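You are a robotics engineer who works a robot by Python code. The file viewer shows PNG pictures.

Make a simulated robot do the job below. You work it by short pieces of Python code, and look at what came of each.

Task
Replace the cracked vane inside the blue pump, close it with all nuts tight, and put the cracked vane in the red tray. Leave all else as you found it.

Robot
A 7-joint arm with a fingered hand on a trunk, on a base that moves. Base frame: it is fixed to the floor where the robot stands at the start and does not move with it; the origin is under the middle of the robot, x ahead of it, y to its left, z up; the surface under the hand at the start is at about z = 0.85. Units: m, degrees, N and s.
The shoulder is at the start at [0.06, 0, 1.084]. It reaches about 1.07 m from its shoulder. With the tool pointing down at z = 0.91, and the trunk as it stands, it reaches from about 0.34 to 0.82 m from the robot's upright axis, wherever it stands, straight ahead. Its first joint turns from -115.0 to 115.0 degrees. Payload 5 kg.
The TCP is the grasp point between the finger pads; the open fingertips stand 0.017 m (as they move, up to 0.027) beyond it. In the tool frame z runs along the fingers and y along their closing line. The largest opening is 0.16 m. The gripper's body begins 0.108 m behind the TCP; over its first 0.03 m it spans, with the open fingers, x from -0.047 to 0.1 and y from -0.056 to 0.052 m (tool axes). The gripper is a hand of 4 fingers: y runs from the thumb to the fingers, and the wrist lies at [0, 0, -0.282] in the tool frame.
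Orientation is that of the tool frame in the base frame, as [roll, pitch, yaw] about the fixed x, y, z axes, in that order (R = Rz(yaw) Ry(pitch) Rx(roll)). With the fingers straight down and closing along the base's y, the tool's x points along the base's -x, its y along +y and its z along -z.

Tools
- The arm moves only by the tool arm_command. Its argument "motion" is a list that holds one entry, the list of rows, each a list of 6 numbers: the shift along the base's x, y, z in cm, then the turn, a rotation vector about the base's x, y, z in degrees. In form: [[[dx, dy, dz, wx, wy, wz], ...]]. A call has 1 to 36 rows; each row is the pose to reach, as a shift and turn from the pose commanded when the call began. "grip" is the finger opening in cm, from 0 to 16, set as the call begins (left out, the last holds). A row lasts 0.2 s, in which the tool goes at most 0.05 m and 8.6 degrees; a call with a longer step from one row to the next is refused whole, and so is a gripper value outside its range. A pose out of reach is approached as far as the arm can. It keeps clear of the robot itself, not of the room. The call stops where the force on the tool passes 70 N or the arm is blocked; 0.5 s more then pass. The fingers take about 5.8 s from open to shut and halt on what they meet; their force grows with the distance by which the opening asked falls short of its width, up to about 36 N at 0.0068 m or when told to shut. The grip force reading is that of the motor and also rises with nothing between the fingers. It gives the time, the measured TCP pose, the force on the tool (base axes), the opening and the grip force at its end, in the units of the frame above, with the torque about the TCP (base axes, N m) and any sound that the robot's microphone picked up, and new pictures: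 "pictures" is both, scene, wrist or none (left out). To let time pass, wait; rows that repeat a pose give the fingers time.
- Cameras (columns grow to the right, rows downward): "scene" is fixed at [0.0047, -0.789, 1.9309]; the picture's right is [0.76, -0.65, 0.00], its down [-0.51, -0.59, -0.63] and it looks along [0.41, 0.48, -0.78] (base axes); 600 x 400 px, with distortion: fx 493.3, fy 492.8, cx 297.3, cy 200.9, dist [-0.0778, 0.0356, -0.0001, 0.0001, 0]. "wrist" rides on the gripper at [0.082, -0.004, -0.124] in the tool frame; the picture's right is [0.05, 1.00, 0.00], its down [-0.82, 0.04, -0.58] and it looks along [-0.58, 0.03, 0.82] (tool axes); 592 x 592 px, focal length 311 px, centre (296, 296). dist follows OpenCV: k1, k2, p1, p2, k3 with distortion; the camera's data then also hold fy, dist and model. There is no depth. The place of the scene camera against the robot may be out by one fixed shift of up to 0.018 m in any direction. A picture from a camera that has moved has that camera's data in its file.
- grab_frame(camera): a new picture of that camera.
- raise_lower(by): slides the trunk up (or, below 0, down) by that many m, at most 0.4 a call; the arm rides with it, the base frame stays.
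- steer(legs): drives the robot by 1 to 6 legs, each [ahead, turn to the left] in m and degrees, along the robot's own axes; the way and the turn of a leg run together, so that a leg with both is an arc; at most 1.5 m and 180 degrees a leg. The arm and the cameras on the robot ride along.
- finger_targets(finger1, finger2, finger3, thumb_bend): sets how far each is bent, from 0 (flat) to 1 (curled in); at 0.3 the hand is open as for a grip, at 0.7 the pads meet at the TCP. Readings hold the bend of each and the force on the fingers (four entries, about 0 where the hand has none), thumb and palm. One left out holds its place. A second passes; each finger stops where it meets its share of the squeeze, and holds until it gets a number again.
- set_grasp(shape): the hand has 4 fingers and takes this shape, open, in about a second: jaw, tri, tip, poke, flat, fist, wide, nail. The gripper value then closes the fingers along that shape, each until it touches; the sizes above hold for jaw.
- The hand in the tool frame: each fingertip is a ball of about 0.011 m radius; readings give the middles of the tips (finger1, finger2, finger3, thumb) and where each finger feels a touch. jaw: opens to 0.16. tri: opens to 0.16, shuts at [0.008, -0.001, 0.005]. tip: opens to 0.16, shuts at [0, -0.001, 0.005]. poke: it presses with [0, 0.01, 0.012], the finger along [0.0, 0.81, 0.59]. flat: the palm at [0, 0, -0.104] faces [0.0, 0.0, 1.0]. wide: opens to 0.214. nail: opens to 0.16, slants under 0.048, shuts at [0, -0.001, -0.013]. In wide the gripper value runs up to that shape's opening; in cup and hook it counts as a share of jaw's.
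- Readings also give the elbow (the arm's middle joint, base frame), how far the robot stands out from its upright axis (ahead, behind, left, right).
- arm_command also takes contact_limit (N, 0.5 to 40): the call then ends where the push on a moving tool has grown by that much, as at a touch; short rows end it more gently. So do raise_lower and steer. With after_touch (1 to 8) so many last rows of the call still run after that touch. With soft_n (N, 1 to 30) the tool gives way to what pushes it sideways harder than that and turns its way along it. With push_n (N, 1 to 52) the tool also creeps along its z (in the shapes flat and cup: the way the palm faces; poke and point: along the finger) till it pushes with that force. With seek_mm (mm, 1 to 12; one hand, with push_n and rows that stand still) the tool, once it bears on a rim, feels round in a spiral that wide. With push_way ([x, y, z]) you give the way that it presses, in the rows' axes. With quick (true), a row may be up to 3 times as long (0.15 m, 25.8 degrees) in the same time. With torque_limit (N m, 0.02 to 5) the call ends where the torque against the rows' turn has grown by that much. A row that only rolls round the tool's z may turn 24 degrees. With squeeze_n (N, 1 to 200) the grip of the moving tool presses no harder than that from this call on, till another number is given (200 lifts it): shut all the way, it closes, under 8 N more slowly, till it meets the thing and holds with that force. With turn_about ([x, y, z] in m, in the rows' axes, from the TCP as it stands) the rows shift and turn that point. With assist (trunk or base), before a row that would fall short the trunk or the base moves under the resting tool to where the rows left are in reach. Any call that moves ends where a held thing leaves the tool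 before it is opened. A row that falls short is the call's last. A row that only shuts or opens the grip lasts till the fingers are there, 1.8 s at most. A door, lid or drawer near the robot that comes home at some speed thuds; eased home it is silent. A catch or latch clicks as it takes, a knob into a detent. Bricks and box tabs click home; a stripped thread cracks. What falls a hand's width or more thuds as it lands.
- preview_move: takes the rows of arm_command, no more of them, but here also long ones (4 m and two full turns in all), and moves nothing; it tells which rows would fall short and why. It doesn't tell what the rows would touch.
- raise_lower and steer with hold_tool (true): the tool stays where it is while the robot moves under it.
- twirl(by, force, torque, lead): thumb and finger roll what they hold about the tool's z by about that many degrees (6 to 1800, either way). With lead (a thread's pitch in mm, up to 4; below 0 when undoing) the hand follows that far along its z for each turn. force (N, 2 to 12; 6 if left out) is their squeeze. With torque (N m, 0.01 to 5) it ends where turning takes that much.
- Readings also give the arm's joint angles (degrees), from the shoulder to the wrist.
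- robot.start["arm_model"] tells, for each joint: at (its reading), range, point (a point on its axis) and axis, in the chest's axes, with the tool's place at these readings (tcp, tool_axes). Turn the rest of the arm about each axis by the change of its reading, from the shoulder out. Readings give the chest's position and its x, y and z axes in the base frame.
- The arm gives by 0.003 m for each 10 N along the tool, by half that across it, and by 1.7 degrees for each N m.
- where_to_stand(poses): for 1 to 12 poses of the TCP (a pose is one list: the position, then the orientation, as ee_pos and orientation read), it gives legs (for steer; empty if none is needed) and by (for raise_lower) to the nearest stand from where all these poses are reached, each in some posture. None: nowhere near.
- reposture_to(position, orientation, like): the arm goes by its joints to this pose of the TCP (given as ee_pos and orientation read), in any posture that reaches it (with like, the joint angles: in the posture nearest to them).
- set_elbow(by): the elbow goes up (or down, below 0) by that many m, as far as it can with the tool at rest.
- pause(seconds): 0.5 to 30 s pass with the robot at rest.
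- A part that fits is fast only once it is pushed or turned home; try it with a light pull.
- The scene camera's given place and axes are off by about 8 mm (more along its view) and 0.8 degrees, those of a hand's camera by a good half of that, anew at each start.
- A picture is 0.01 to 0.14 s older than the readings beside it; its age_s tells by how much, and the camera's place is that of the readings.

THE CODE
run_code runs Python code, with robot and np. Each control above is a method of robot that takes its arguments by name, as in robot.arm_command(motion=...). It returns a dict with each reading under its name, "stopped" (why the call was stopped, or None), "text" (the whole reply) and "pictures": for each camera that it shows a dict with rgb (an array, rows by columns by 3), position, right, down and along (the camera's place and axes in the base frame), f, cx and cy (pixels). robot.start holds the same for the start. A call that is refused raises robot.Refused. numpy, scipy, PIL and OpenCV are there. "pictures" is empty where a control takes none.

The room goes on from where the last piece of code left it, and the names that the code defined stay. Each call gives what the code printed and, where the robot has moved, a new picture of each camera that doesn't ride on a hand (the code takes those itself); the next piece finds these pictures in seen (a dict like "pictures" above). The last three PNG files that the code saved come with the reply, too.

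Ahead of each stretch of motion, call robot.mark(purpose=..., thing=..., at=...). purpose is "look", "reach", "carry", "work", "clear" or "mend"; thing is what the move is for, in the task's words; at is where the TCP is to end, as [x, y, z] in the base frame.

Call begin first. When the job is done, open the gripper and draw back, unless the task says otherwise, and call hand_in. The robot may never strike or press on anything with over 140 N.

Request:
begin()

```text
The code runs in /workdir/runs/start0.
t: 0.0
ee_pos: [0.5364, -0.0988, 1.1064]
orientation: [-180.0, -0.1, 180.0]
wrist_force: [0.6, 0.3, -0.3]
wrist_torque: [-0.04, 0.03, 0.04]
gripper_width: 0.1601
finger_force: 0.1
shape: jaw
bend: [0.3, 0.3, 0.3, 0.3]
finger forces: [0.0, 0.0, 0.1, 0.1, 0.0, 0.0]
fingertips: [[0.0307, 0.0898, 0.0072], [0.0, 0.0903, 0.0071], [-0.0301, 0.0895, 0.0067], [-0.0005, -0.0916, 0.0037]]
joint angles: [13.4, 8.7, 1.9, 97.4, -26.1, 88.0, -127.2]
elbow: [0.1536, -0.0207, 1.4606]
trunk travel left (down, up): [-0.693, 0.297]
robot x, y, heading: [-0.0021, 0.0006, -0.0]
stands out: [0.602, 0.302, 0.345, 0.345]
chest position: [0.0005, 0.0004, 1.0841]
chest axes: [[1.0, 0.0, 0.0], [0.0, 1.0, 0.0], [0.0, 0.0, 1.0]]
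at 0 s; pictures: scene
```

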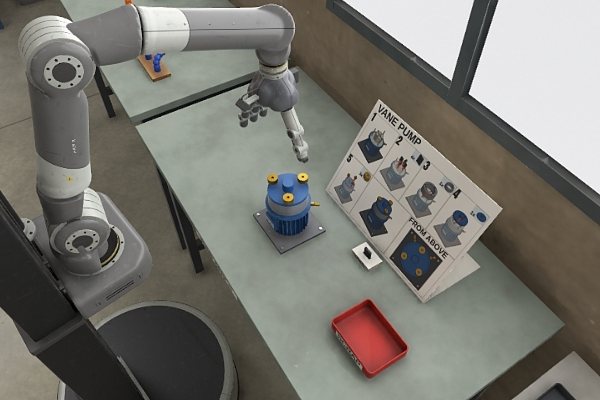

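```python
from PIL import Image
import cv2
print(robot.start.keys())
print(robot.start['arm_model'])
def save(img,name,scale=1,box=None):
    im=Image.fromarray(np.asarray(img).astype(np.uint8))
    if box: im=im.crop(box)
    if scale!=1: im=im.resize((int(im.width*scale),int(im.height*scale)),Image.LANCZOS)
    im.save(name)
s=robot.grab_frame(camera='scene'); w=robot.grab_frame(camera='wrist')
print(s.keys())
S0=s['pictures']['scene']; W0=w['pictures']['wrist']
print({k:v for k,v in S0.items() if k!='rgb'});print({k:v for k,v in W0.items() if k!='rgb'})
save(S0['rgb'],'s0.png',4,(310,85,520,315))
save(S0['rgb'],'s1.png',6,(240,160,400,280))
save(W0['rgb'],'w0.png',1.6)
```

```text
dict_keys(['stopped', 'text', 't', 'ee_pos', 'orientation', 'wrist_force', 'wrist_torque', 'gripper_width', 'finger_force', 'shape', 'bend', 'finger forces', 'fingertips', 'joint angles', 'elbow', 'trunk travel left (down, up)', 'robot x, y, heading', 'stands out', 'chest position', 'chest axes', 'pictures', 'arm_model'])
{'at': [13.42, 8.67, 1.93, 97.4, -26.07, 87.97, -127.19], 'range': [[-112.0, 112.0], [-18.0, 155.0], [-147.0, 147.0], [2.0, 147.0], [-164.0, 164.0], [-164.0, 164.0], [-172.0, 172.0]], 'point': [[0.06, 0.0, -0.0999], [0.06, 0.0, 0.0001], [0.077, -0.0041, 0.1148], [0.1549, -0.0213, 0.3766], [0.2841, -0.0477, 0.3798], [0.5359, -0.0985, 0.3059], [0.5359, -0.0986, 0.2359]], 'axis': [[0.0, 0.0, -1.0], [0.232, 0.9727, 0.0], [0.1465, -0.035, 0.9886], [0.1995, 0.9799, 0.0051], [0.942, -0.1904, -0.2765], [0.5236, 0.6898, -0.5001], [0.0002, 0.0, -1.0]], 'slides': [False, False, False, False, False, False, False], 'tcp': [0.536, -0.0986, 0.0241], 'tool_axes': [[-1.0, 0.0, -0.0002], [0.0, 1.0, 0.0], [0.0002, 0.0, -1.0]]}
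dict_keys(['stopped', 'text', 'taken', 'pictures'])
{'position': array([ 0.0047, -0.789 ,  1.9309]), 'right': array([ 0.7593, -0.6508,  0.    ]), 'down': array([-0.5061, -0.5904, -0.6287]), 'along': array([ 0.4092,  0.4774, -0.7776]), 'f': 493.3, 'cx': 297.3, 'cy': 200.9, 'fy': 492.8, 'dist': array([-0.0778,  0.0356, -0.0001,  0.0001,  0.    ]), 'model': 'radial', 'age_s': 0.11}
{'position': array([ 0.455 , -0.1024,  1.2304]), 'right': array([-5.200e-02,  9.987e-01, -6.000e-04]), 'down': array([0.8151, 0.0429, 0.5777]), 'along': array([ 0.5769,  0.0295, -0.8163]), 'f': 311.0, 'cx': 296.0, 'cy': 296.0, 'age_s': 0.103}
at 0 s; pictures: s0.png, s1.png, w0.png
```

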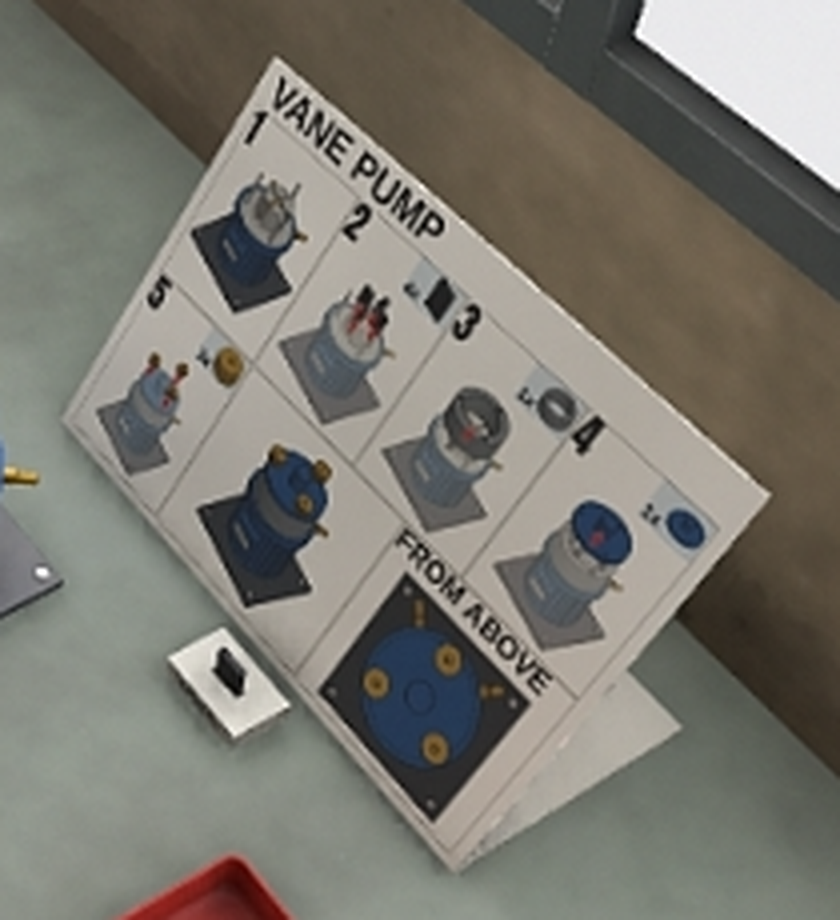

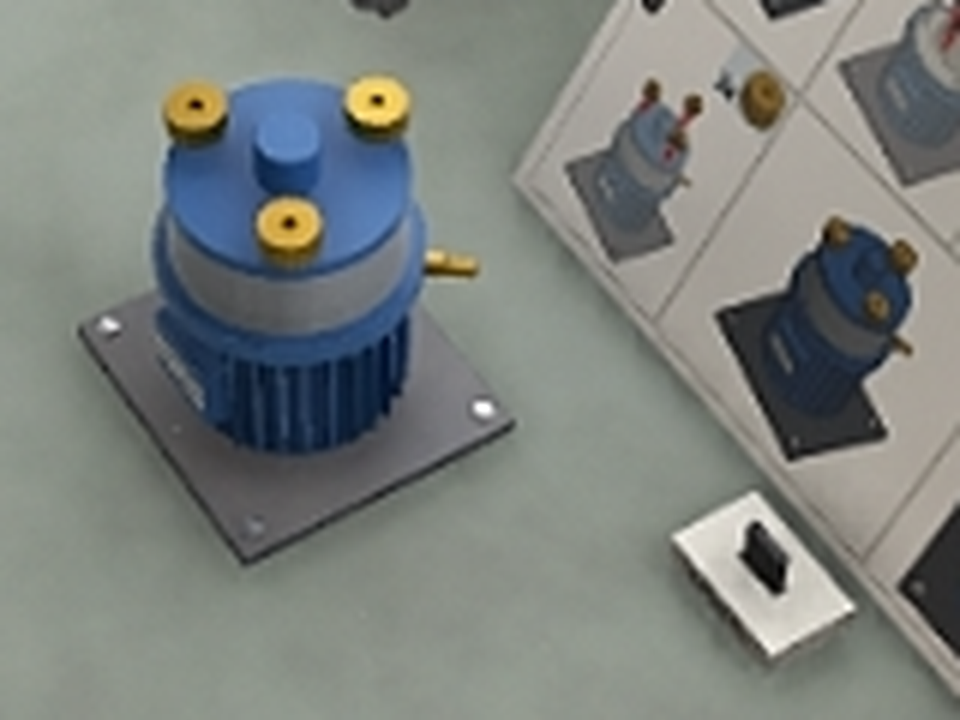

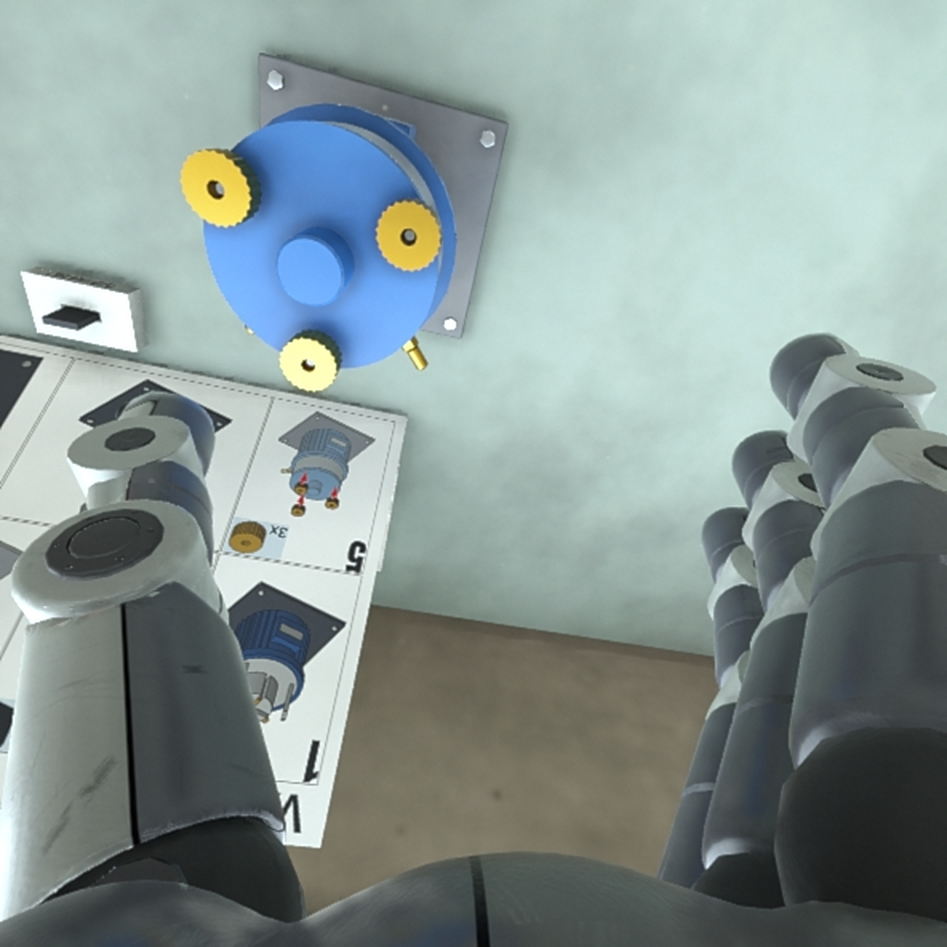

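```python
def avg(cam,n=8):
    ps=[robot.grab_frame(camera=cam)['pictures'][cam] for _ in range(n)]
    p=dict(ps[-1]); p['rgb']=np.mean([q['rgb'].astype(float) for q in ps],0).round().astype(np.uint8); return p
S0=avg('scene',12); W0=avg('wrist',6)
def ray(P,u,v):
    if 'dist' in P:
        K=np.array([[P['f'],0,P['cx']],[0,P['fy'],P['cy']],[0,0,1]])
        x,y=cv2.undistortPoints(np.array([[[u,v]]],float),K,np.array(P['dist']))[0,0]
    else: x,y=(u-P['cx'])/P['f'],(v-P['cy'])/P['f']
    d=x*np.array(P['right'])+y*np.array(P['down'])+np.array(P['along']); return np.array(P['position']),d/np.linalg.norm(d)
def onz(P,u,v,z):
    o,d=ray(P,u,v); return o+d*(z-o[2])/d[2]
def proj(P,X):
    X=np.atleast_2d(X)-P['position']; c=np.stack([X@P['right'],X@P['down'],X@P['along']],1)
    x,y=c[:,0]/c[:,2],c[:,1]/c[:,2]
    if 'dist' in P:
        k1,k2,p1,p2,k3=P['dist']; r=x*x+y*y; g=1+k1*r+k2*r*r
        x,y=x*g+2*p1*x*y+p2*(r+2*x*x),y*g+p1*(r+2*y*y)+2*p2*x*y
    return np.stack([x*P['f']+P['cx'],y*P.get('fy',P['f'])+P['cy']],1)
def tri(obs):
    A=np.zeros((3,3));b=np.zeros(3);rs=[ray(*o) for o in obs]
    for o,d in rs:
        M=np.eye(3)-np.outer(d,d);A+=M;b+=M@o
    X=np.linalg.solve(A,b); return X,[round(float(np.linalg.norm(np.cross(X-o,d))),4) for o,d in rs]
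np.set_printoptions(precision=4,suppress=True)
src=np.float32([[310+277/4,85+57/4],[310+770/4,85+494/4],[310+457/4,85+872/4],[310+62/4,85+421/4]])-0.5
H=cv2.getPerspectiveTransform(src,np.float32([[0,0],[1400,0],[1400,950],[0,950]]))
save(cv2.warpPerspective(S0['rgb'],H,(1400,950),flags=cv2.INTER_LANCZOS4),'poster.png')
save(W0['rgb'][::-1,::-1],'w1.png',4,(330,50,592,360))
save(W0['rgb'],'w2.png',4,(0,20,330,270))
sp=lambda x,y:(240+x/6-.5,160+y/6-.5); wp=lambda x,y:(x/1.6-.5,y/1.6-.5)
for n,a,b in [('nutA',(289,222),(216,188)),('nutB',(195,104),(408,236)),('nutC',(377,100),(307,364)),('knob',(288,135),(310,271)),('bolt1',(254,525),(275,80)),('bolt2',(108,325),(488,139)),('c1',(246,562),(259,54)),('c2',(78,328),(507,122)),('h1',(672,540),(131,293)),('h2',(770,655),(20,272)),('h3',(754,492),(138,351))]:
    print(n,*tri([(S0,*sp(*a)),(W0,*wp(*b))]))
```

```text
nutA [ 0.48   -0.1997  1.0123] [0.0006, 0.0006]
nutB [ 0.4918 -0.1264  1.0132] [0.0018, 0.0018]
nutC [ 0.5487 -0.1744  1.0147] [0.0007, 0.0007]
knob [ 0.5072 -0.1667  1.0167] [0.0008, 0.0008]
bolt1 [ 0.4399 -0.2208  0.8562] [0.001, 0.001]
bolt2 [ 0.461  -0.0923  0.854 ] [0.0026, 0.0026]
c1 [ 0.4279 -0.23    0.8496] [0.0012, 0.0012]
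c2 [ 0.4518 -0.0809  0.848 ] [0.0025, 0.0025]
h1 [ 0.569  -0.346   0.8603] [0.0002, 0.0002]
h2 [ 0.5572 -0.4157  0.8648] [0.0004, 0.0004]
h3 [ 0.6117 -0.3531  0.8641] [0.0001, 0.0001]
at 0 s; pictures: poster.png, w1.png, w2.png
```

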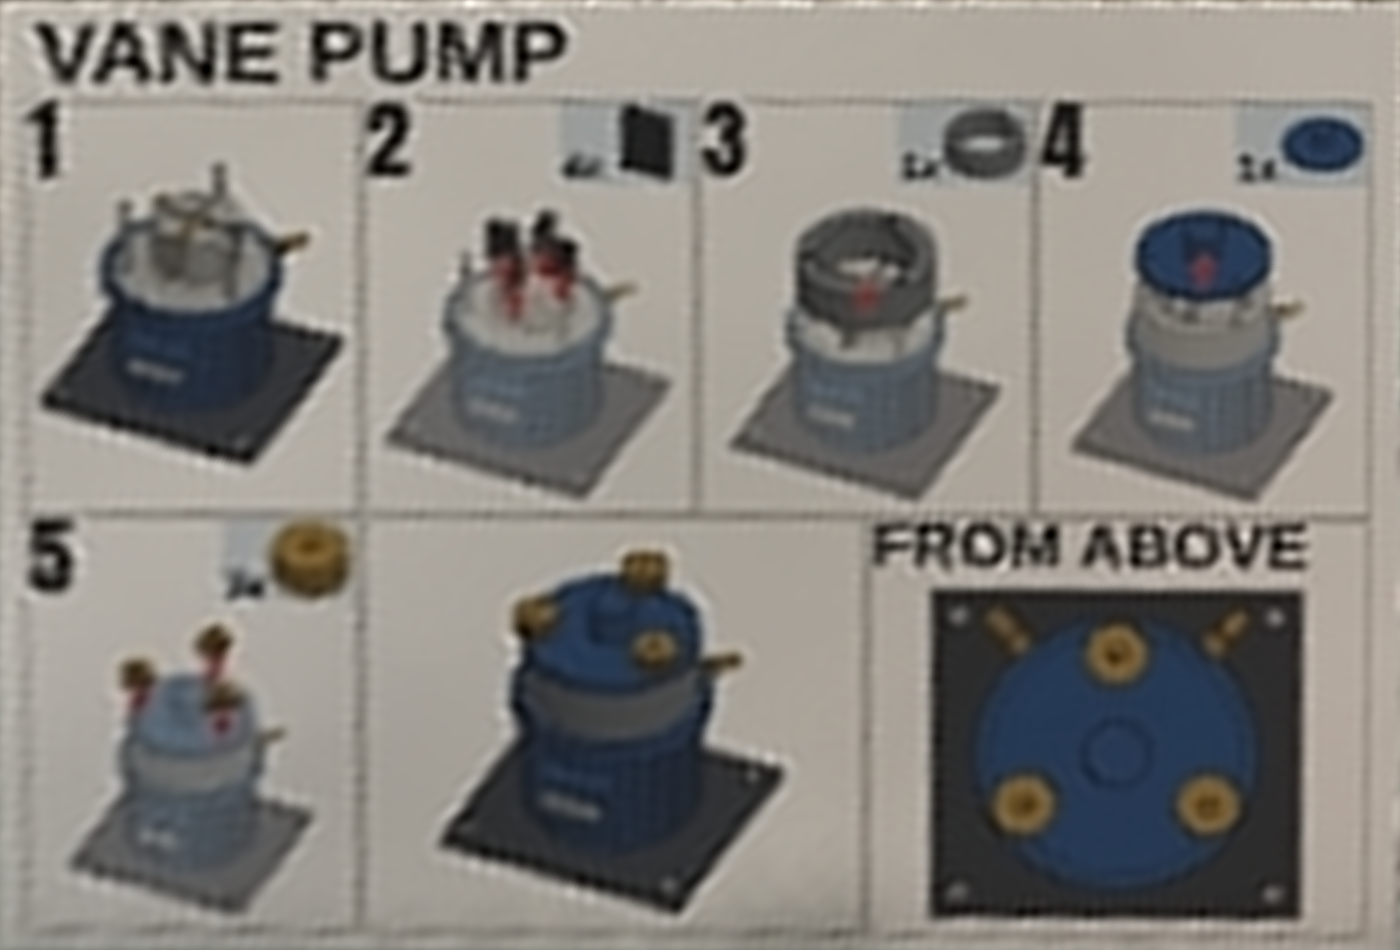

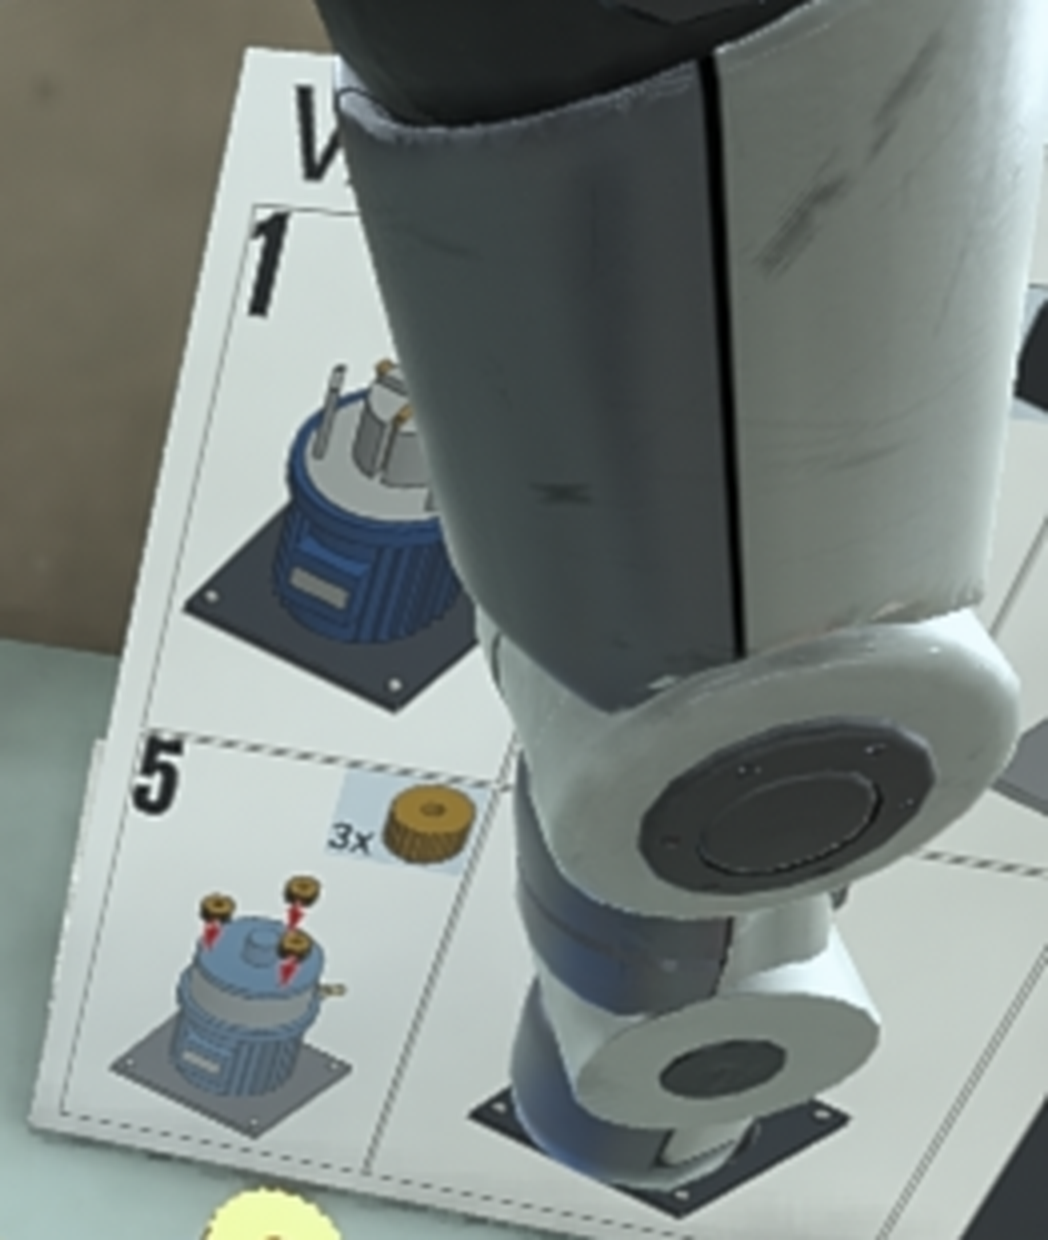

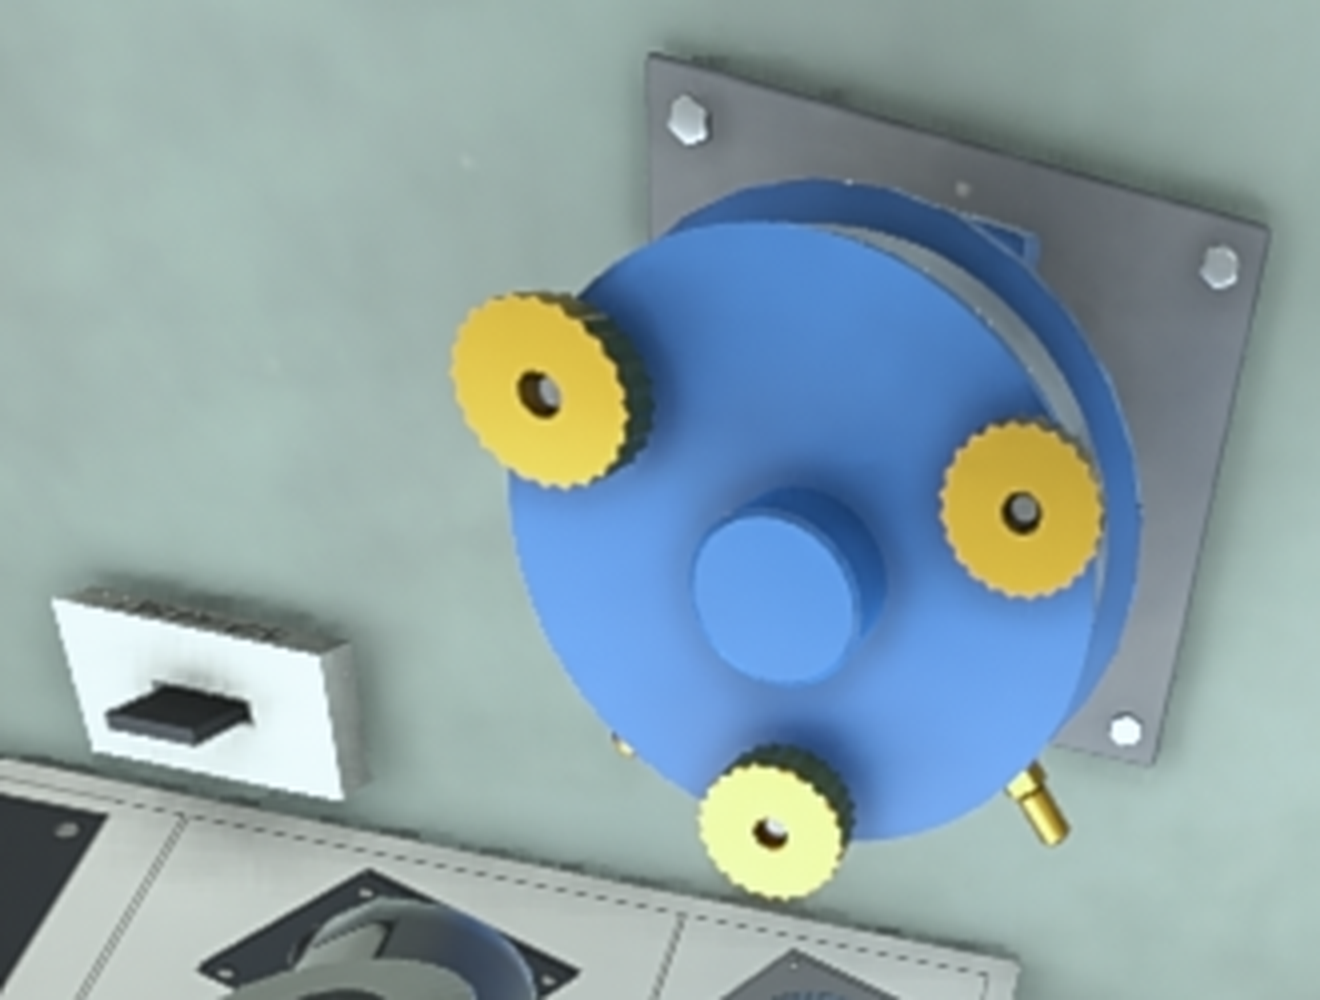

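```python
from scipy.spatial.transform import Rotation as Rot
from scipy.optimize import least_squares
from scipy import ndimage as ndi
def onzs(P,uv,z): return np.array([onz(P,u,v,z) for u,v in uv])
def fitcirc(xy):
    c=xy.mean(0); r=least_squares(lambda p:np.hypot(*(xy-p[:2]).T)-p[2],[*c,np.hypot(*(xy-c).T).mean()],loss='soft_l1',f_scale=0.0004); return r.x,np.std(r.fun)
def ortho(P,c,z,half=0.07,res=0.00015):
    # top view: right = -y , up = +x
    n=int(2*half/res); g=(np.arange(n)-(n-1)/2)*res
    U,V=np.meshgrid(g,g); X=np.stack([c[0]-V.ravel(),c[1]-U.ravel(),np.full(n*n,z)],1)
    uv=proj(P,X).astype(np.float32)
    return cv2.remap(P['rgb'],uv[:,0].reshape(n,n),uv[:,1].reshape(n,n),cv2.INTER_CUBIC)
def nuts_in(P,z,minpx=300):
    im=cv2.resize(P['rgb'],None,fx=4,fy=4,interpolation=cv2.INTER_CUBIC).astype(int)
    m=(im[...,0]>150)&(im[...,0]-im[...,2]>45)
    m=ndi.binary_fill_holes(m); L,n=ndi.label(m); out=[]
    for i in range(1,n+1):
        mm=(L==i)
        if mm.sum()<minpx*16: continue
        c=max(cv2.findContours(mm.astype(np.uint8),cv2.RETR_EXTERNAL,cv2.CHAIN_APPROX_NONE)[0],key=len)[::3,0]
        uv=(c+.5)/4-.5; p,s=fitcirc(onzs(P,uv,z)[:,:2]); out.append((p,s,proj(P,[p[0],p[1],z])[0]))
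    return out
for o in nuts_in(W0,1.013): print(o)
print('poster base',onz(S0,325.5,190,0.85),onz(S0,424,303,0.85),'back',onz(S0,480,267,.85))
print('poster top',tri([(S0,379,99),(W0,321/1.6,847/1.6)]))
print('tray',[onz(S0,*p,0.88) for p in [(331,321),(368,298),(409,348),(369,378)]])
print('table',[onz(S0,*p,0.85) for p in [(136,126),(299,68),(564,325),(298,398)]])
print('spare',[onz(W0,x/4,20+y/4,0.89) for x,y in [(108,715),(195,732),(110,727),(190,745)]])
save(ortho(W0,(0.507,-0.167),0.997),'o.png')
```

```text
(array([ 0.4811, -0.1999,  0.0126]), np.float64(0.00019155267342036344), array([134.3052, 117.9926]))
(array([ 0.4939, -0.1268,  0.0124]), np.float64(0.00015442149323750847), array([255.022 , 147.7155]))
(array([ 0.5509, -0.1744,  0.0125]), np.float64(0.0002155206460070485), array([192.5184, 227.8451]))
poster base [ 0.6612 -0.1475  0.85  ] [ 0.5994 -0.5684  0.85  ] back [ 0.7876 -0.5967  0.85  ]
poster top (array([ 0.8074, -0.1733,  1.1194]), [0.0011, 0.0011])
tray [array([ 0.3853, -0.464 ,  0.88  ]), array([ 0.4921, -0.4781,  0.88  ]), array([ 0.4722, -0.6256,  0.88  ]), array([ 0.3566, -0.6144,  0.88  ])]
table [array([0.3795, 0.4534, 0.85  ]), array([0.9822, 0.342 , 0.85  ]), array([ 0.8088, -0.8298,  0.85  ]), array([ 0.2198, -0.5403,  0.85  ])]
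spare [array([ 0.5804, -0.392 ,  0.89  ]), array([ 0.584 , -0.3701,  0.89  ]), array([ 0.5838, -0.3929,  0.89  ]), array([ 0.5878, -0.3729,  0.89  ])]
at 0 s; pictures: o.png
```

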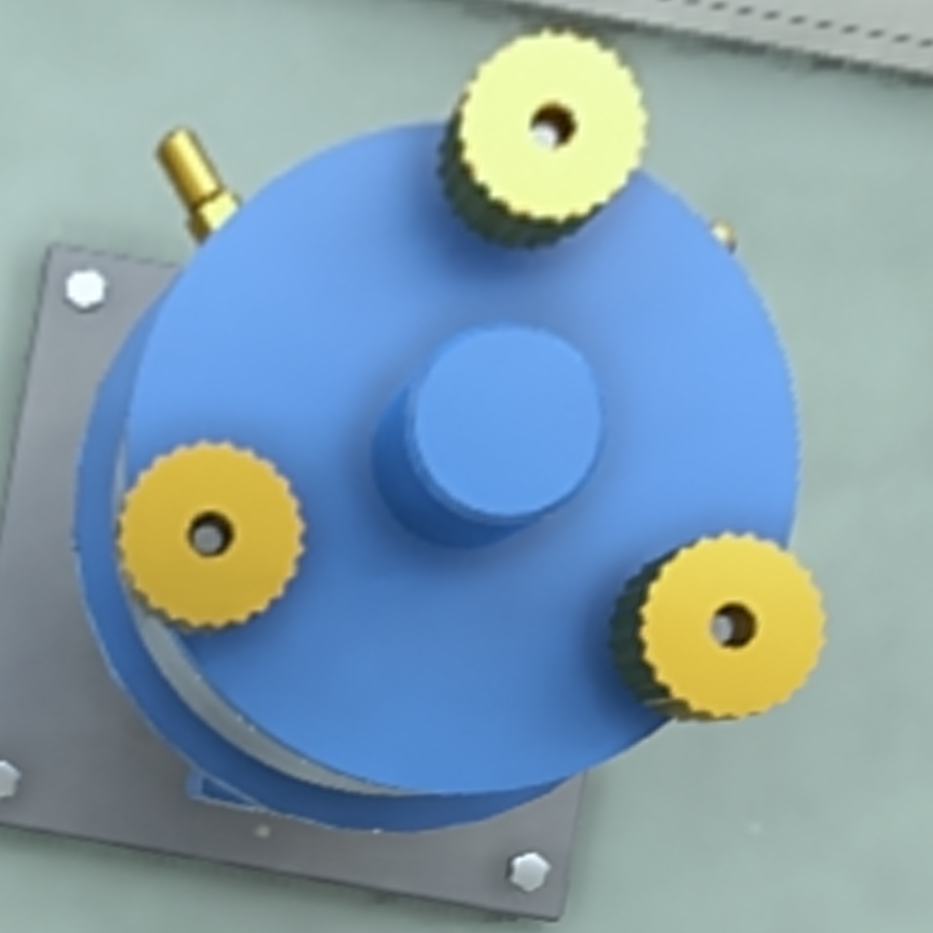

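```python
R0=Rot.from_euler('xyz',[180,0,180],degrees=True)
def Rpsi(psi): return Rot.from_euler('z',psi,degrees=True)*R0
last=dict(robot.start); LOG=[]
cmd={'p':np.array(last['ee_pos'],float),'psi':0.0}
def Rm(r): return Rot.from_euler('xyz',r['orientation'],degrees=True)
def psi_of(r):
    y=Rm(r).apply([0,1,0]); a=np.degrees(np.arctan2(-y[0],y[1])); return a+360*round((cmd['psi']-a)/360)
def rep(r,full=False):
    global last
    last=r; LOG.append(r)
    if full: print(r['text']); return r
    print('t',r['t'],'pos',r['ee_pos'],'ori',r['orientation'],'F',r['wrist_force'],'T',r['wrist_torque'],'w',r['gripper_width'],'ff',r['finger forces'],'tips',r['fingertips'][1],r['fingertips'][3],'stop',r['stopped'],{k:r[k] for k in r if 'sound' in k or 'heard' in k})
    return r
def sync():
    cmd['p']=np.array(last['ee_pos'],float); cmd['psi']=psi_of(last)
def plan(wps,v=0.035,wv=7.5,blend=2,minrows=2):
    # wps: list of (x,y,z,psi); smooth, corner-rounded rows
    pts=np.array([[*cmd['p'],cmd['psi']]]+[list(w) for w in wps],float)
    d=np.diff(pts,axis=0); T=np.maximum(np.linalg.norm(d[:,:3],axis=1)/v,abs(d[:,3])/wv); T=np.maximum(T,1e-6)
    if len(wps)>1: T=np.maximum(T,blend)
    s=np.r_[0,np.cumsum(T)]; n=max(int(np.ceil(s[-1]+blend)),minrows)
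    ts=np.linspace(-blend/2,s[-1]+blend/2,n+1)[1:]
    off=np.linspace(-blend/2,blend/2,21)
    out=np.array([[np.interp(t+off,s,pts[:,k]).mean() for k in range(4)] for t in ts]); out[-1]=pts[-1]
    return out
def rows_of(out): return [[*map(float,(o[:3]-cmd['p'])*100),0.0,0.0,float(o[3]-cmd['psi'])] for o in out]
def go(wps,v=0.035,wv=7.5,blend=2,minrows=2,hold=0,full=False,**kw):
    out=plan(wps,v,wv,blend,minrows); rows=rows_of(out); rows+= [rows[-1]]*hold
    r=robot.arm_command(motion=[rows],**kw); rep(r,full)
    if r['stopped'] or any(k in kw for k in('push_n','soft_n')): cmd['psi']=out[-1,3]; sync()
    else: cmd['p']=out[-1,:3].copy(); cmd['psi']=out[-1,3]
    return r
VIEWS=[(W0,robot.start)]
def look(n=4):
    P=avg('wrist',n); VIEWS.append((P,last)); return P
robot.mark(purpose='reach',thing='far nut of the pump',at=[0.551,-0.1744,1.02])
rep(robot.set_grasp(shape='tip'),True)
go([(0.551,-0.1744,1.055,-10)],minrows=20,grip=4.2,full=True)
W1=look()
for o in nuts_in(W1,1.013): print(o)
save(W1['rgb'],'w.png',1.6)
```

```text
t: 0.9
ee_pos: [0.5364, -0.0988, 1.1064]
orientation: [-180.0, -0.1, 180.0]
wrist_force: [-0.5, -0.5, 0.3]
wrist_torque: [-0.02, 0.01, 0.02]
gripper_width: 0.1601
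finger_force: 0.1
shape: tip
bend: [0.02, 0.3, 0.02, 0.25]
finger forces: [0.0, 0.0, 0.0, 0.1, 0.2, 0.1]
fingertips: [[0.03, 0.124, -0.0134], [0.0, 0.0903, 0.0071], [-0.0295, 0.1243, -0.0139], [-0.0005, -0.093, 0.0036]]
joint angles: [13.4, 8.7, 1.9, 97.4, -26.1, 88.0, -127.2]
elbow: [0.1536, -0.0207, 1.4606]
trunk travel left (down, up): [-0.693, 0.297]
robot x, y, heading: [-0.0021, 0.0006, -0.0]
stands out: [0.602, 0.302, 0.345, 0.345]
chest position: [0.0006, 0.0004, 1.0841]
chest axes: [[1.0, 0.0, -0.0001], [0.0, 1.0, 0.0], [0.0001, 0.0, 1.0]]
t: 5.0
ee_pos: [0.5514, -0.1728, 1.0577]
orientation: [180.0, -0.3, 170.2]
wrist_force: [0.8, -0.1, 0.7]
wrist_torque: [-0.02, -0.01, 0.01]
gripper_width: 0.0408
finger_force: 0.1
shape: tip
bend: [0.02, 0.6, 0.02, 0.6]
finger forces: [0.1, 0.1, 0.0, 0.0, 0.0, 0.0]
fingertips: [[0.0296, 0.1242, -0.0153], [-0.0006, 0.0313, 0.0055], [-0.0305, 0.1248, -0.0155], [-0.0001, -0.0327, 0.0032]]
joint angles: [18.0, 15.5, -1.8, 95.9, -22.8, 81.5, -123.5]
elbow: [0.1946, -0.0456, 1.4455]
joints allow a turn about the tool's z of: [360.0, -50.0]
trunk travel left (down, up): [-0.693, 0.297]
robot x, y, heading: [-0.0021, 0.0006, -0.0]
stands out: [0.619, 0.302, 0.345, 0.345]
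chest position: [0.0006, 0.0003, 1.0841]
chest axes: [[1.0, 0.0, -0.0001], [0.0, 1.0, 0.0001], [0.0001, -0.0001, 1.0]]
(array([ 0.4827, -0.2015,  0.0124]), np.float64(0.00018313865365373832), array([221.2114, 117.5723]))
(array([ 0.4955, -0.1286,  0.0124]), np.float64(0.000193135489811187), array([377.9799, 127.4454]))
(array([ 0.5522, -0.1762,  0.0125]), np.float64(0.00021618272370097153), array([293.347 , 246.1555]))
at 5 s; pictures: scene, w.png
```

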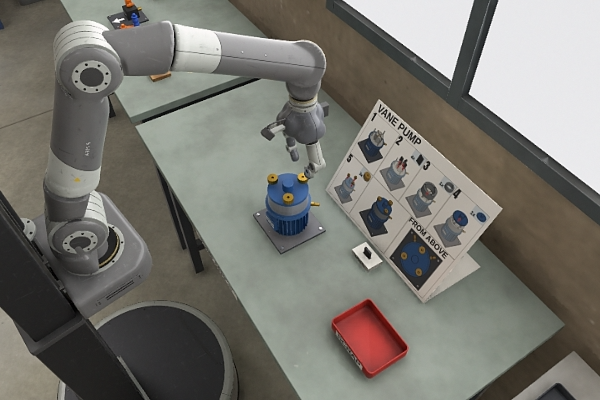

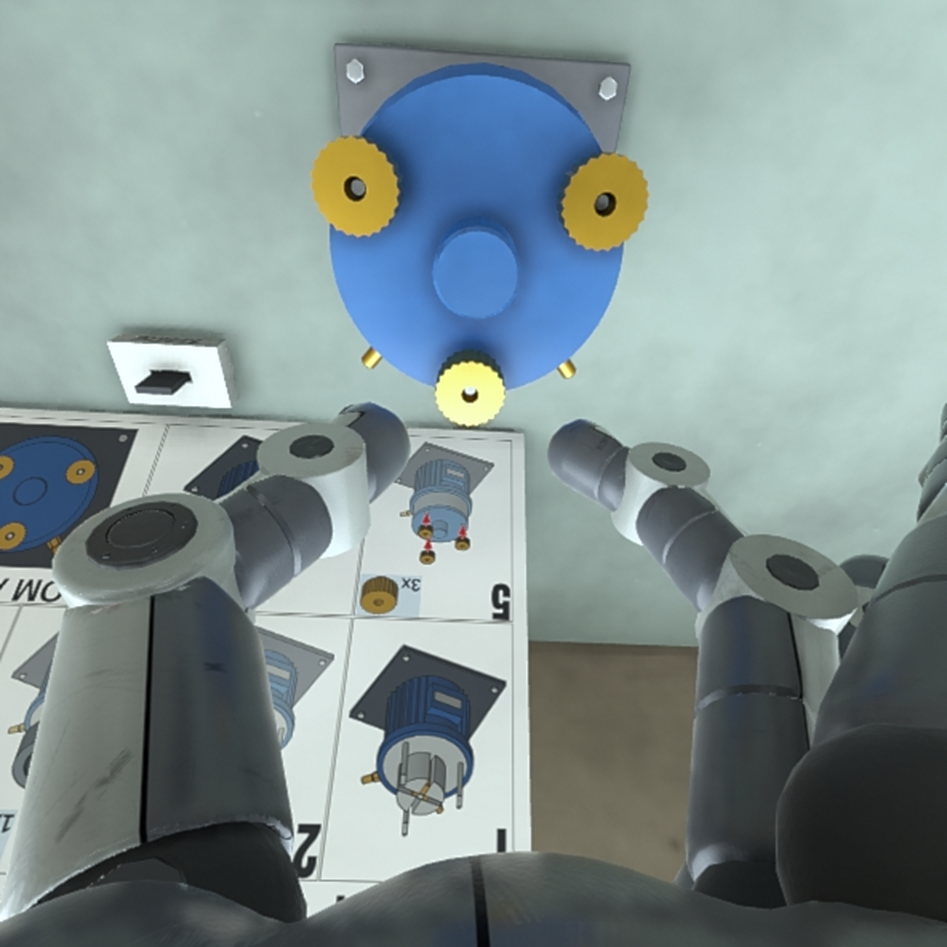

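```python
AM=robot.start['arm_model']
def fk(r):
    q=np.array(r['joint angles'])-AM['at']; p=np.array(AM['tcp']); R=np.array(AM['tool_axes']).T
    for i in range(6,-1,-1):
        a=np.array(AM['axis'][i]); a/=np.linalg.norm(a); Q=Rot.from_rotvec(a*np.radians(q[i])).as_matrix(); c=np.array(AM['point'][i])
        p=c+Q@(p-c); R=Q@R
    C=np.array(r['chest axes']).T
    return np.array(r['chest position'])+C@p, Rot.from_matrix(C@R)
for P,r in VIEWS:
    p,R=fk(r); print(r['ee_pos'],p,R.as_euler('xyz',degrees=True))
    Rr=Rm(r); print('  cam in tool',Rr.inv().apply(P['position']-r['ee_pos']),Rr.inv().apply([P['right'],P['down'],P['along']]).ravel())
Rr=Rm(VIEWS[1][1]); CT0=Rr.inv().apply(W1['position']-VIEWS[1][1]['ee_pos']); CR0=Rot.from_matrix(Rr.inv().apply([W1['right'],W1['down'],W1['along']]).T)
def toolcam(P,ct=None,cr=None):
    ct=CT0 if ct is None else ct; M=(CR0 if cr is None else cr).as_matrix()
    return dict(rgb=P['rgb'],position=ct,right=M[:,0],down=M[:,1],along=M[:,2],f=311.,cx=296.,cy=296.)
def sphere_outline(P,c,r=0.011,n=60):
    d=np.array(c)-P['position']; D=np.linalg.norm(d); d/=D; a=np.cross(d,[0,1,0]);a/=np.linalg.norm(a);b=np.cross(d,a)
    t=np.linspace(0,2*np.pi,n); s=r/D
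    return proj(P,P['position']+d*np.sqrt(1-s*s)+s*(np.outer(np.cos(t),a)+np.outer(np.sin(t),b)))
def overlay(P,ptsets,name,box,scale):
    im=np.array(Image.fromarray(P['rgb']).crop(box).resize((int((box[2]-box[0])*scale),int((box[3]-box[1])*scale)),Image.BICUBIC))
    for k,uv in enumerate(ptsets):
        for u,v in np.atleast_2d(uv): cv2.circle(im,(int(round((u+.5-box[0])*scale)),int(round((v+.5-box[1])*scale))),1,[(255,0,0),(0,200,0),(255,0,255),(255,128,0)][k%4],-1)
    save(im,name)
T1=toolcam(W1)
overlay(T1,[sphere_outline(T1,[0,0.0313,0.0055]),sphere_outline(T1,[0,-0.0327,0.0032])],'a.png',(190,210,410,340),6)
T0=toolcam(W0)
overlay(T0,[sphere_outline(T0,t) for t in robot.start['fingertips']],'b.png',(40,190,592,380),2.6)
save(W1['rgb'][::-1,::-1],'c.png',8,(270,60,380,190))
```

```text
[0.5364, -0.0988, 1.1064] [ 0.5364 -0.0983  1.1079] [-179.99     -0.0452  179.9936]
  cam in tool [ 0.0816 -0.0036 -0.1239] [ 0.052   0.9987  0.0007 -0.8141  0.0429 -0.5791 -0.5783  0.0295  0.8153]
[0.5514, -0.1728, 1.0577] [ 0.5515 -0.1736  1.0581] [179.9573  -0.2227 170.2711]
  cam in tool [ 0.0805 -0.0061 -0.1219] [ 0.0521  0.9986 -0.0009 -0.8146  0.042  -0.5785 -0.5777  0.0309  0.8157]
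at 5 s; pictures: a.png, b.png, c.png
```

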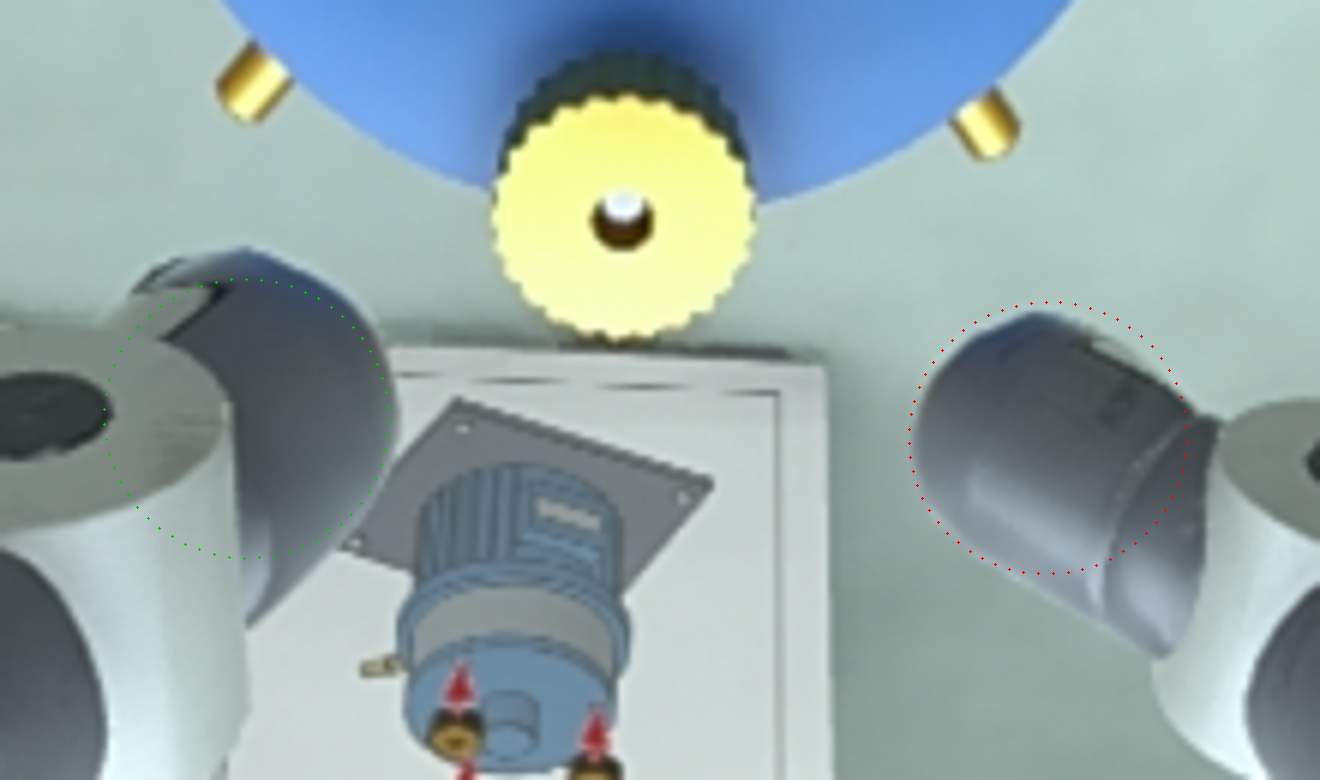

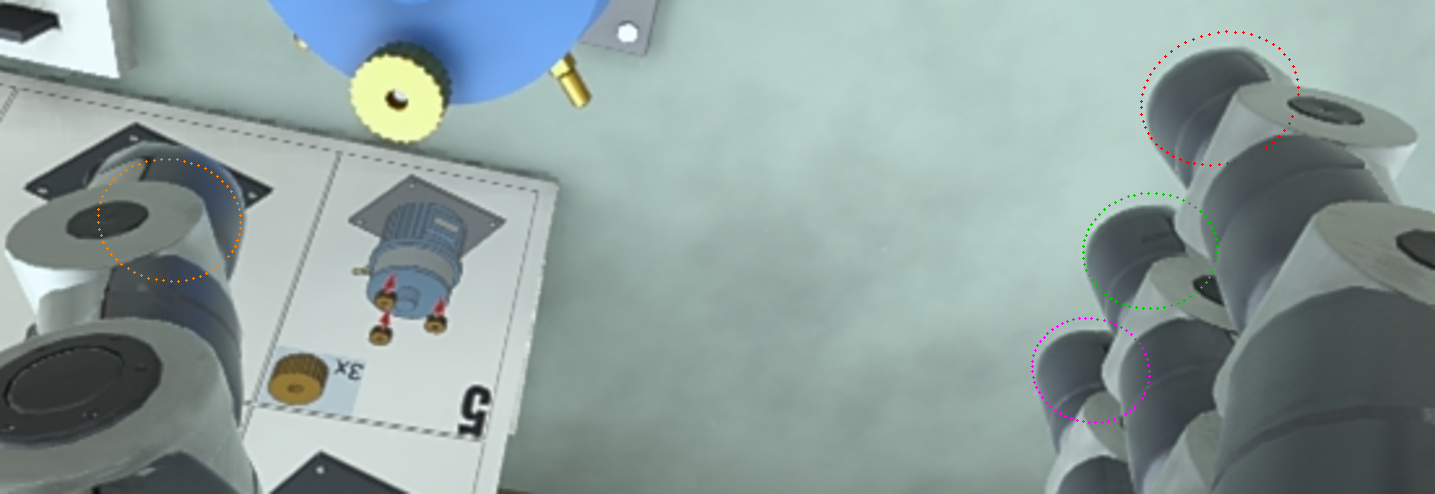

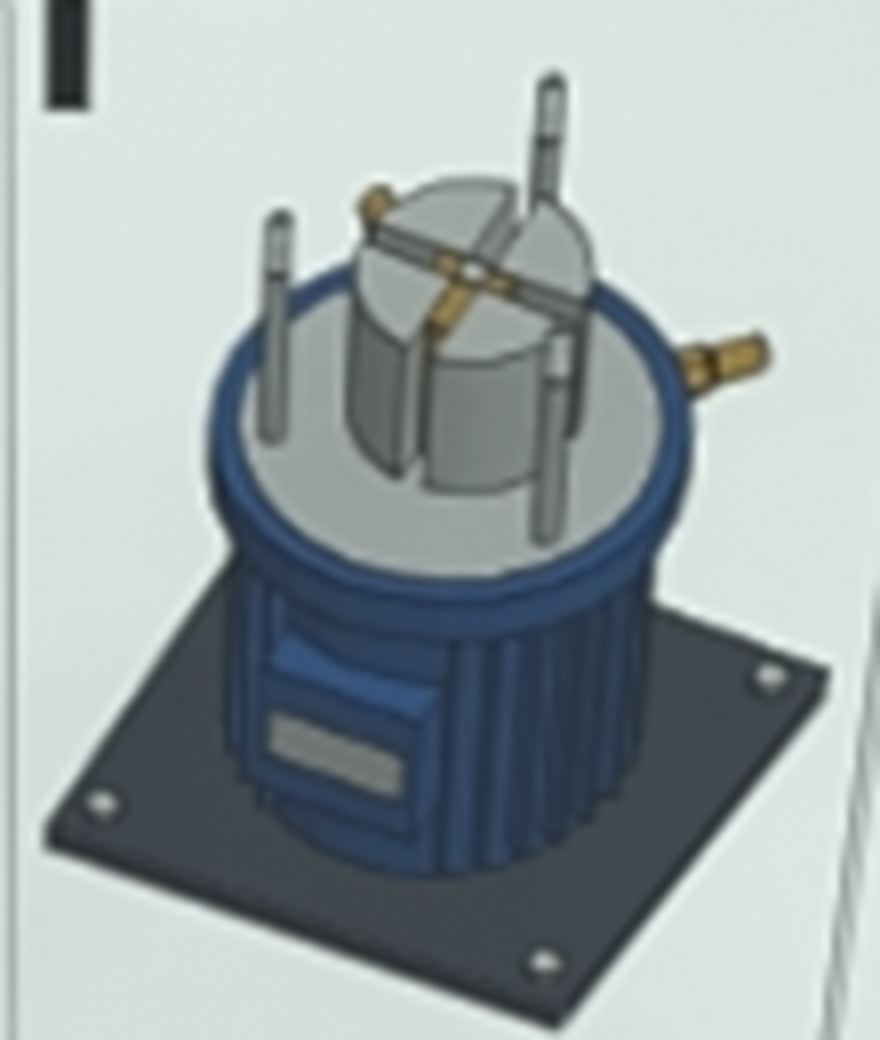

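```python
Rr=Rm(robot.start); CT0=Rr.inv().apply(W0['position']-robot.start['ee_pos']); CR0=Rot.from_matrix(Rr.inv().apply([W0['right'],W0['down'],W0['along']]).T)
def toolpose(P):
    Rc=Rot.from_matrix(np.array([P['right'],P['down'],P['along']]).T); R=Rc*CR0.inv(); return P['position']-R.apply(CT0),R
CT=CT0+[0,-0.0024,0]; CR=CR0
def camat(P,p,R,ct=None,cr=None):
    ct=CT if ct is None else ct; cr=CR if cr is None else cr
    M=(R*cr).as_matrix(); return dict(rgb=P['rgb'],position=p+R.apply(ct),right=M[:,0],down=M[:,1],along=M[:,2],f=311.,cx=296.,cy=296.,tp=p,tR=R)
def cal(P): return camat(P,*toolpose(P))
for P in (W0,W1):
    p,R=toolpose(P); print(p,R.as_euler('xyz',degrees=True))
a=nuts_in(W0,1.013); b=nuts_in(W1,1.013)
for i in range(3): print(tri([(cal(W0),*a[i][2]),(cal(W1),*b[i][2])]))
def blobc(P,u,v,r=10,bright=True):
    g=P['rgb'].astype(float).mean(2); u0,v0=int(round(u)),int(round(v)); w=cv2.resize(g[v0-r:v0+r+1,u0-r:u0+r+1],None,fx=4,fy=4,interpolation=cv2.INTER_CUBIC)
    c=w[4*r+2,4*r+2]; bg=np.median(np.r_[w[0],w[-1],w[:,0],w[:,-1]]); m=(w>(c+bg)/2) if bright else (w<(c+bg)/2)
    L,n=ndi.label(m); yy,xx=np.nonzero(L==L[4*r+2,4*r+2]); return np.array([u0-r+(xx.mean()+.5)/4-.5,v0-r+(yy.mean()+.5)/4-.5])
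for p,q in [((275,80),(355,71)),((488,139),(608,88))]:
    print(tri([(cal(W0),*blobc(W0,*wp(*p))),(cal(W1),*blobc(W1,*wp(*q)))]))
for p,q in [((259,54),(334,44)),((507,122),(630,65)),((20,272),(107,342)),((138,351),(231,408))]:
    print(tri([(cal(W0),*wp(*p)),(cal(W1),*wp(*q))]))
```

```text
[ 0.5364 -0.0988  1.1064] [-180.    -0.1 -180. ]
[ 0.552  -0.1752  1.0557] [179.9079  -0.3467 170.2049]
(array([ 0.4824, -0.2057,  1.0053]), [0.0004, 0.0004])
(array([ 0.4954, -0.1298,  1.0073]), [0.0005, 0.0005])
(array([ 0.554 , -0.1788,  1.0072]), [0.0005, 0.0005])
(array([ 0.4412, -0.2259,  0.8492]), [0.0002, 0.0002])
(array([ 0.4638, -0.0957,  0.8511]), [0.0004, 0.0004])
(array([ 0.4287, -0.2346,  0.8445]), [0.0002, 0.0002])
(array([ 0.4547, -0.0844,  0.8479]), [0.0009, 0.0009])
(array([ 0.5599, -0.426 ,  0.8555]), [0.0003, 0.0003])
(array([ 0.6189, -0.3658,  0.8499]), [0.0012, 0.0012])
at 5 s; pictures: none, as the robot has not moved
```

```python
cmd['p']=np.array([0.5516,-0.1748,1.0557]); cmd['psi']=-9.9
robot.mark(purpose='reach',thing='far nut of the pump',at=[0.553,-0.1786,1.011])
r=go([(0.553,-0.1782,1.035,-10),(0.553,-0.1782,1.000,-10)],v=0.0022,blend=1,grip=3.7,contact_limit=2.5,full=True)
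W2=look(); print(toolpose(W2)[0])
for o in nuts_in(cal(W2),1.010): print(o)
save(W2['rgb'],'w.png',1.6)
```

```text
t: 10.2
ee_pos: [0.5531, -0.1774, 1.013]
orientation: [-180.0, -0.3, 169.7]
wrist_force: [-0.6, 0.1, 0.8]
wrist_torque: [-0.01, 0.03, -0.02]
gripper_width: 0.0369
finger_force: 0.1
shape: tip
bend: [0.01, 0.61, 0.01, 0.61]
finger forces: [0.1, 0.4, 0.1, 0.0, 0.5, 0.0]
fingertips: [[0.0296, 0.1242, -0.0153], [0.0002, 0.0293, 0.0061], [-0.0305, 0.1248, -0.0155], [0.0006, -0.0308, 0.0035]]
touch: [-, [0.0028, 0.0278, 0.0191], -, [0.0072, -0.0337, 0.0192]]
joint angles: [18.3, 18.0, -1.8, 99.3, -20.1, 74.2, -120.8]
elbow: [0.2067, -0.0527, 1.4385]
joints allow a turn about the tool's z of: [360.0, -60.0]
trunk travel left (down, up): [-0.693, 0.297]
robot x, y, heading: [-0.0021, 0.0006, -0.0]
stands out: [0.62, 0.302, 0.345, 0.345]
chest position: [0.0005, 0.0004, 1.0841]
chest axes: [[1.0, 0.0, 0.0], [0.0, 1.0, 0.0], [0.0, 0.0, 1.0]]
stopped in row 23: the force on the tool changed by as much as was asked; the commanded pose now lies on the row's line, as far along as the tool got
[ 0.5529 -0.1787  1.0112]
(array([ 0.4816, -0.204 ,  0.0128]), np.float64(0.0002065670344824522), array([205.2694, 124.591 ]))
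(array([ 0.492 , -0.1285,  0.0106]), np.float64(0.003342174364140146), array([418.8848, 126.6537]))
(array([ 0.4948, -0.1297,  0.0115]), np.float64(0.0017326320780255758), array([414.6737, 135.8834]))
(array([ 0.5527, -0.178 ,  0.0127]), np.float64(0.0002700392320455703), array([301.2761, 283.6244]))
at 10 s; pictures: scene, w.png
```

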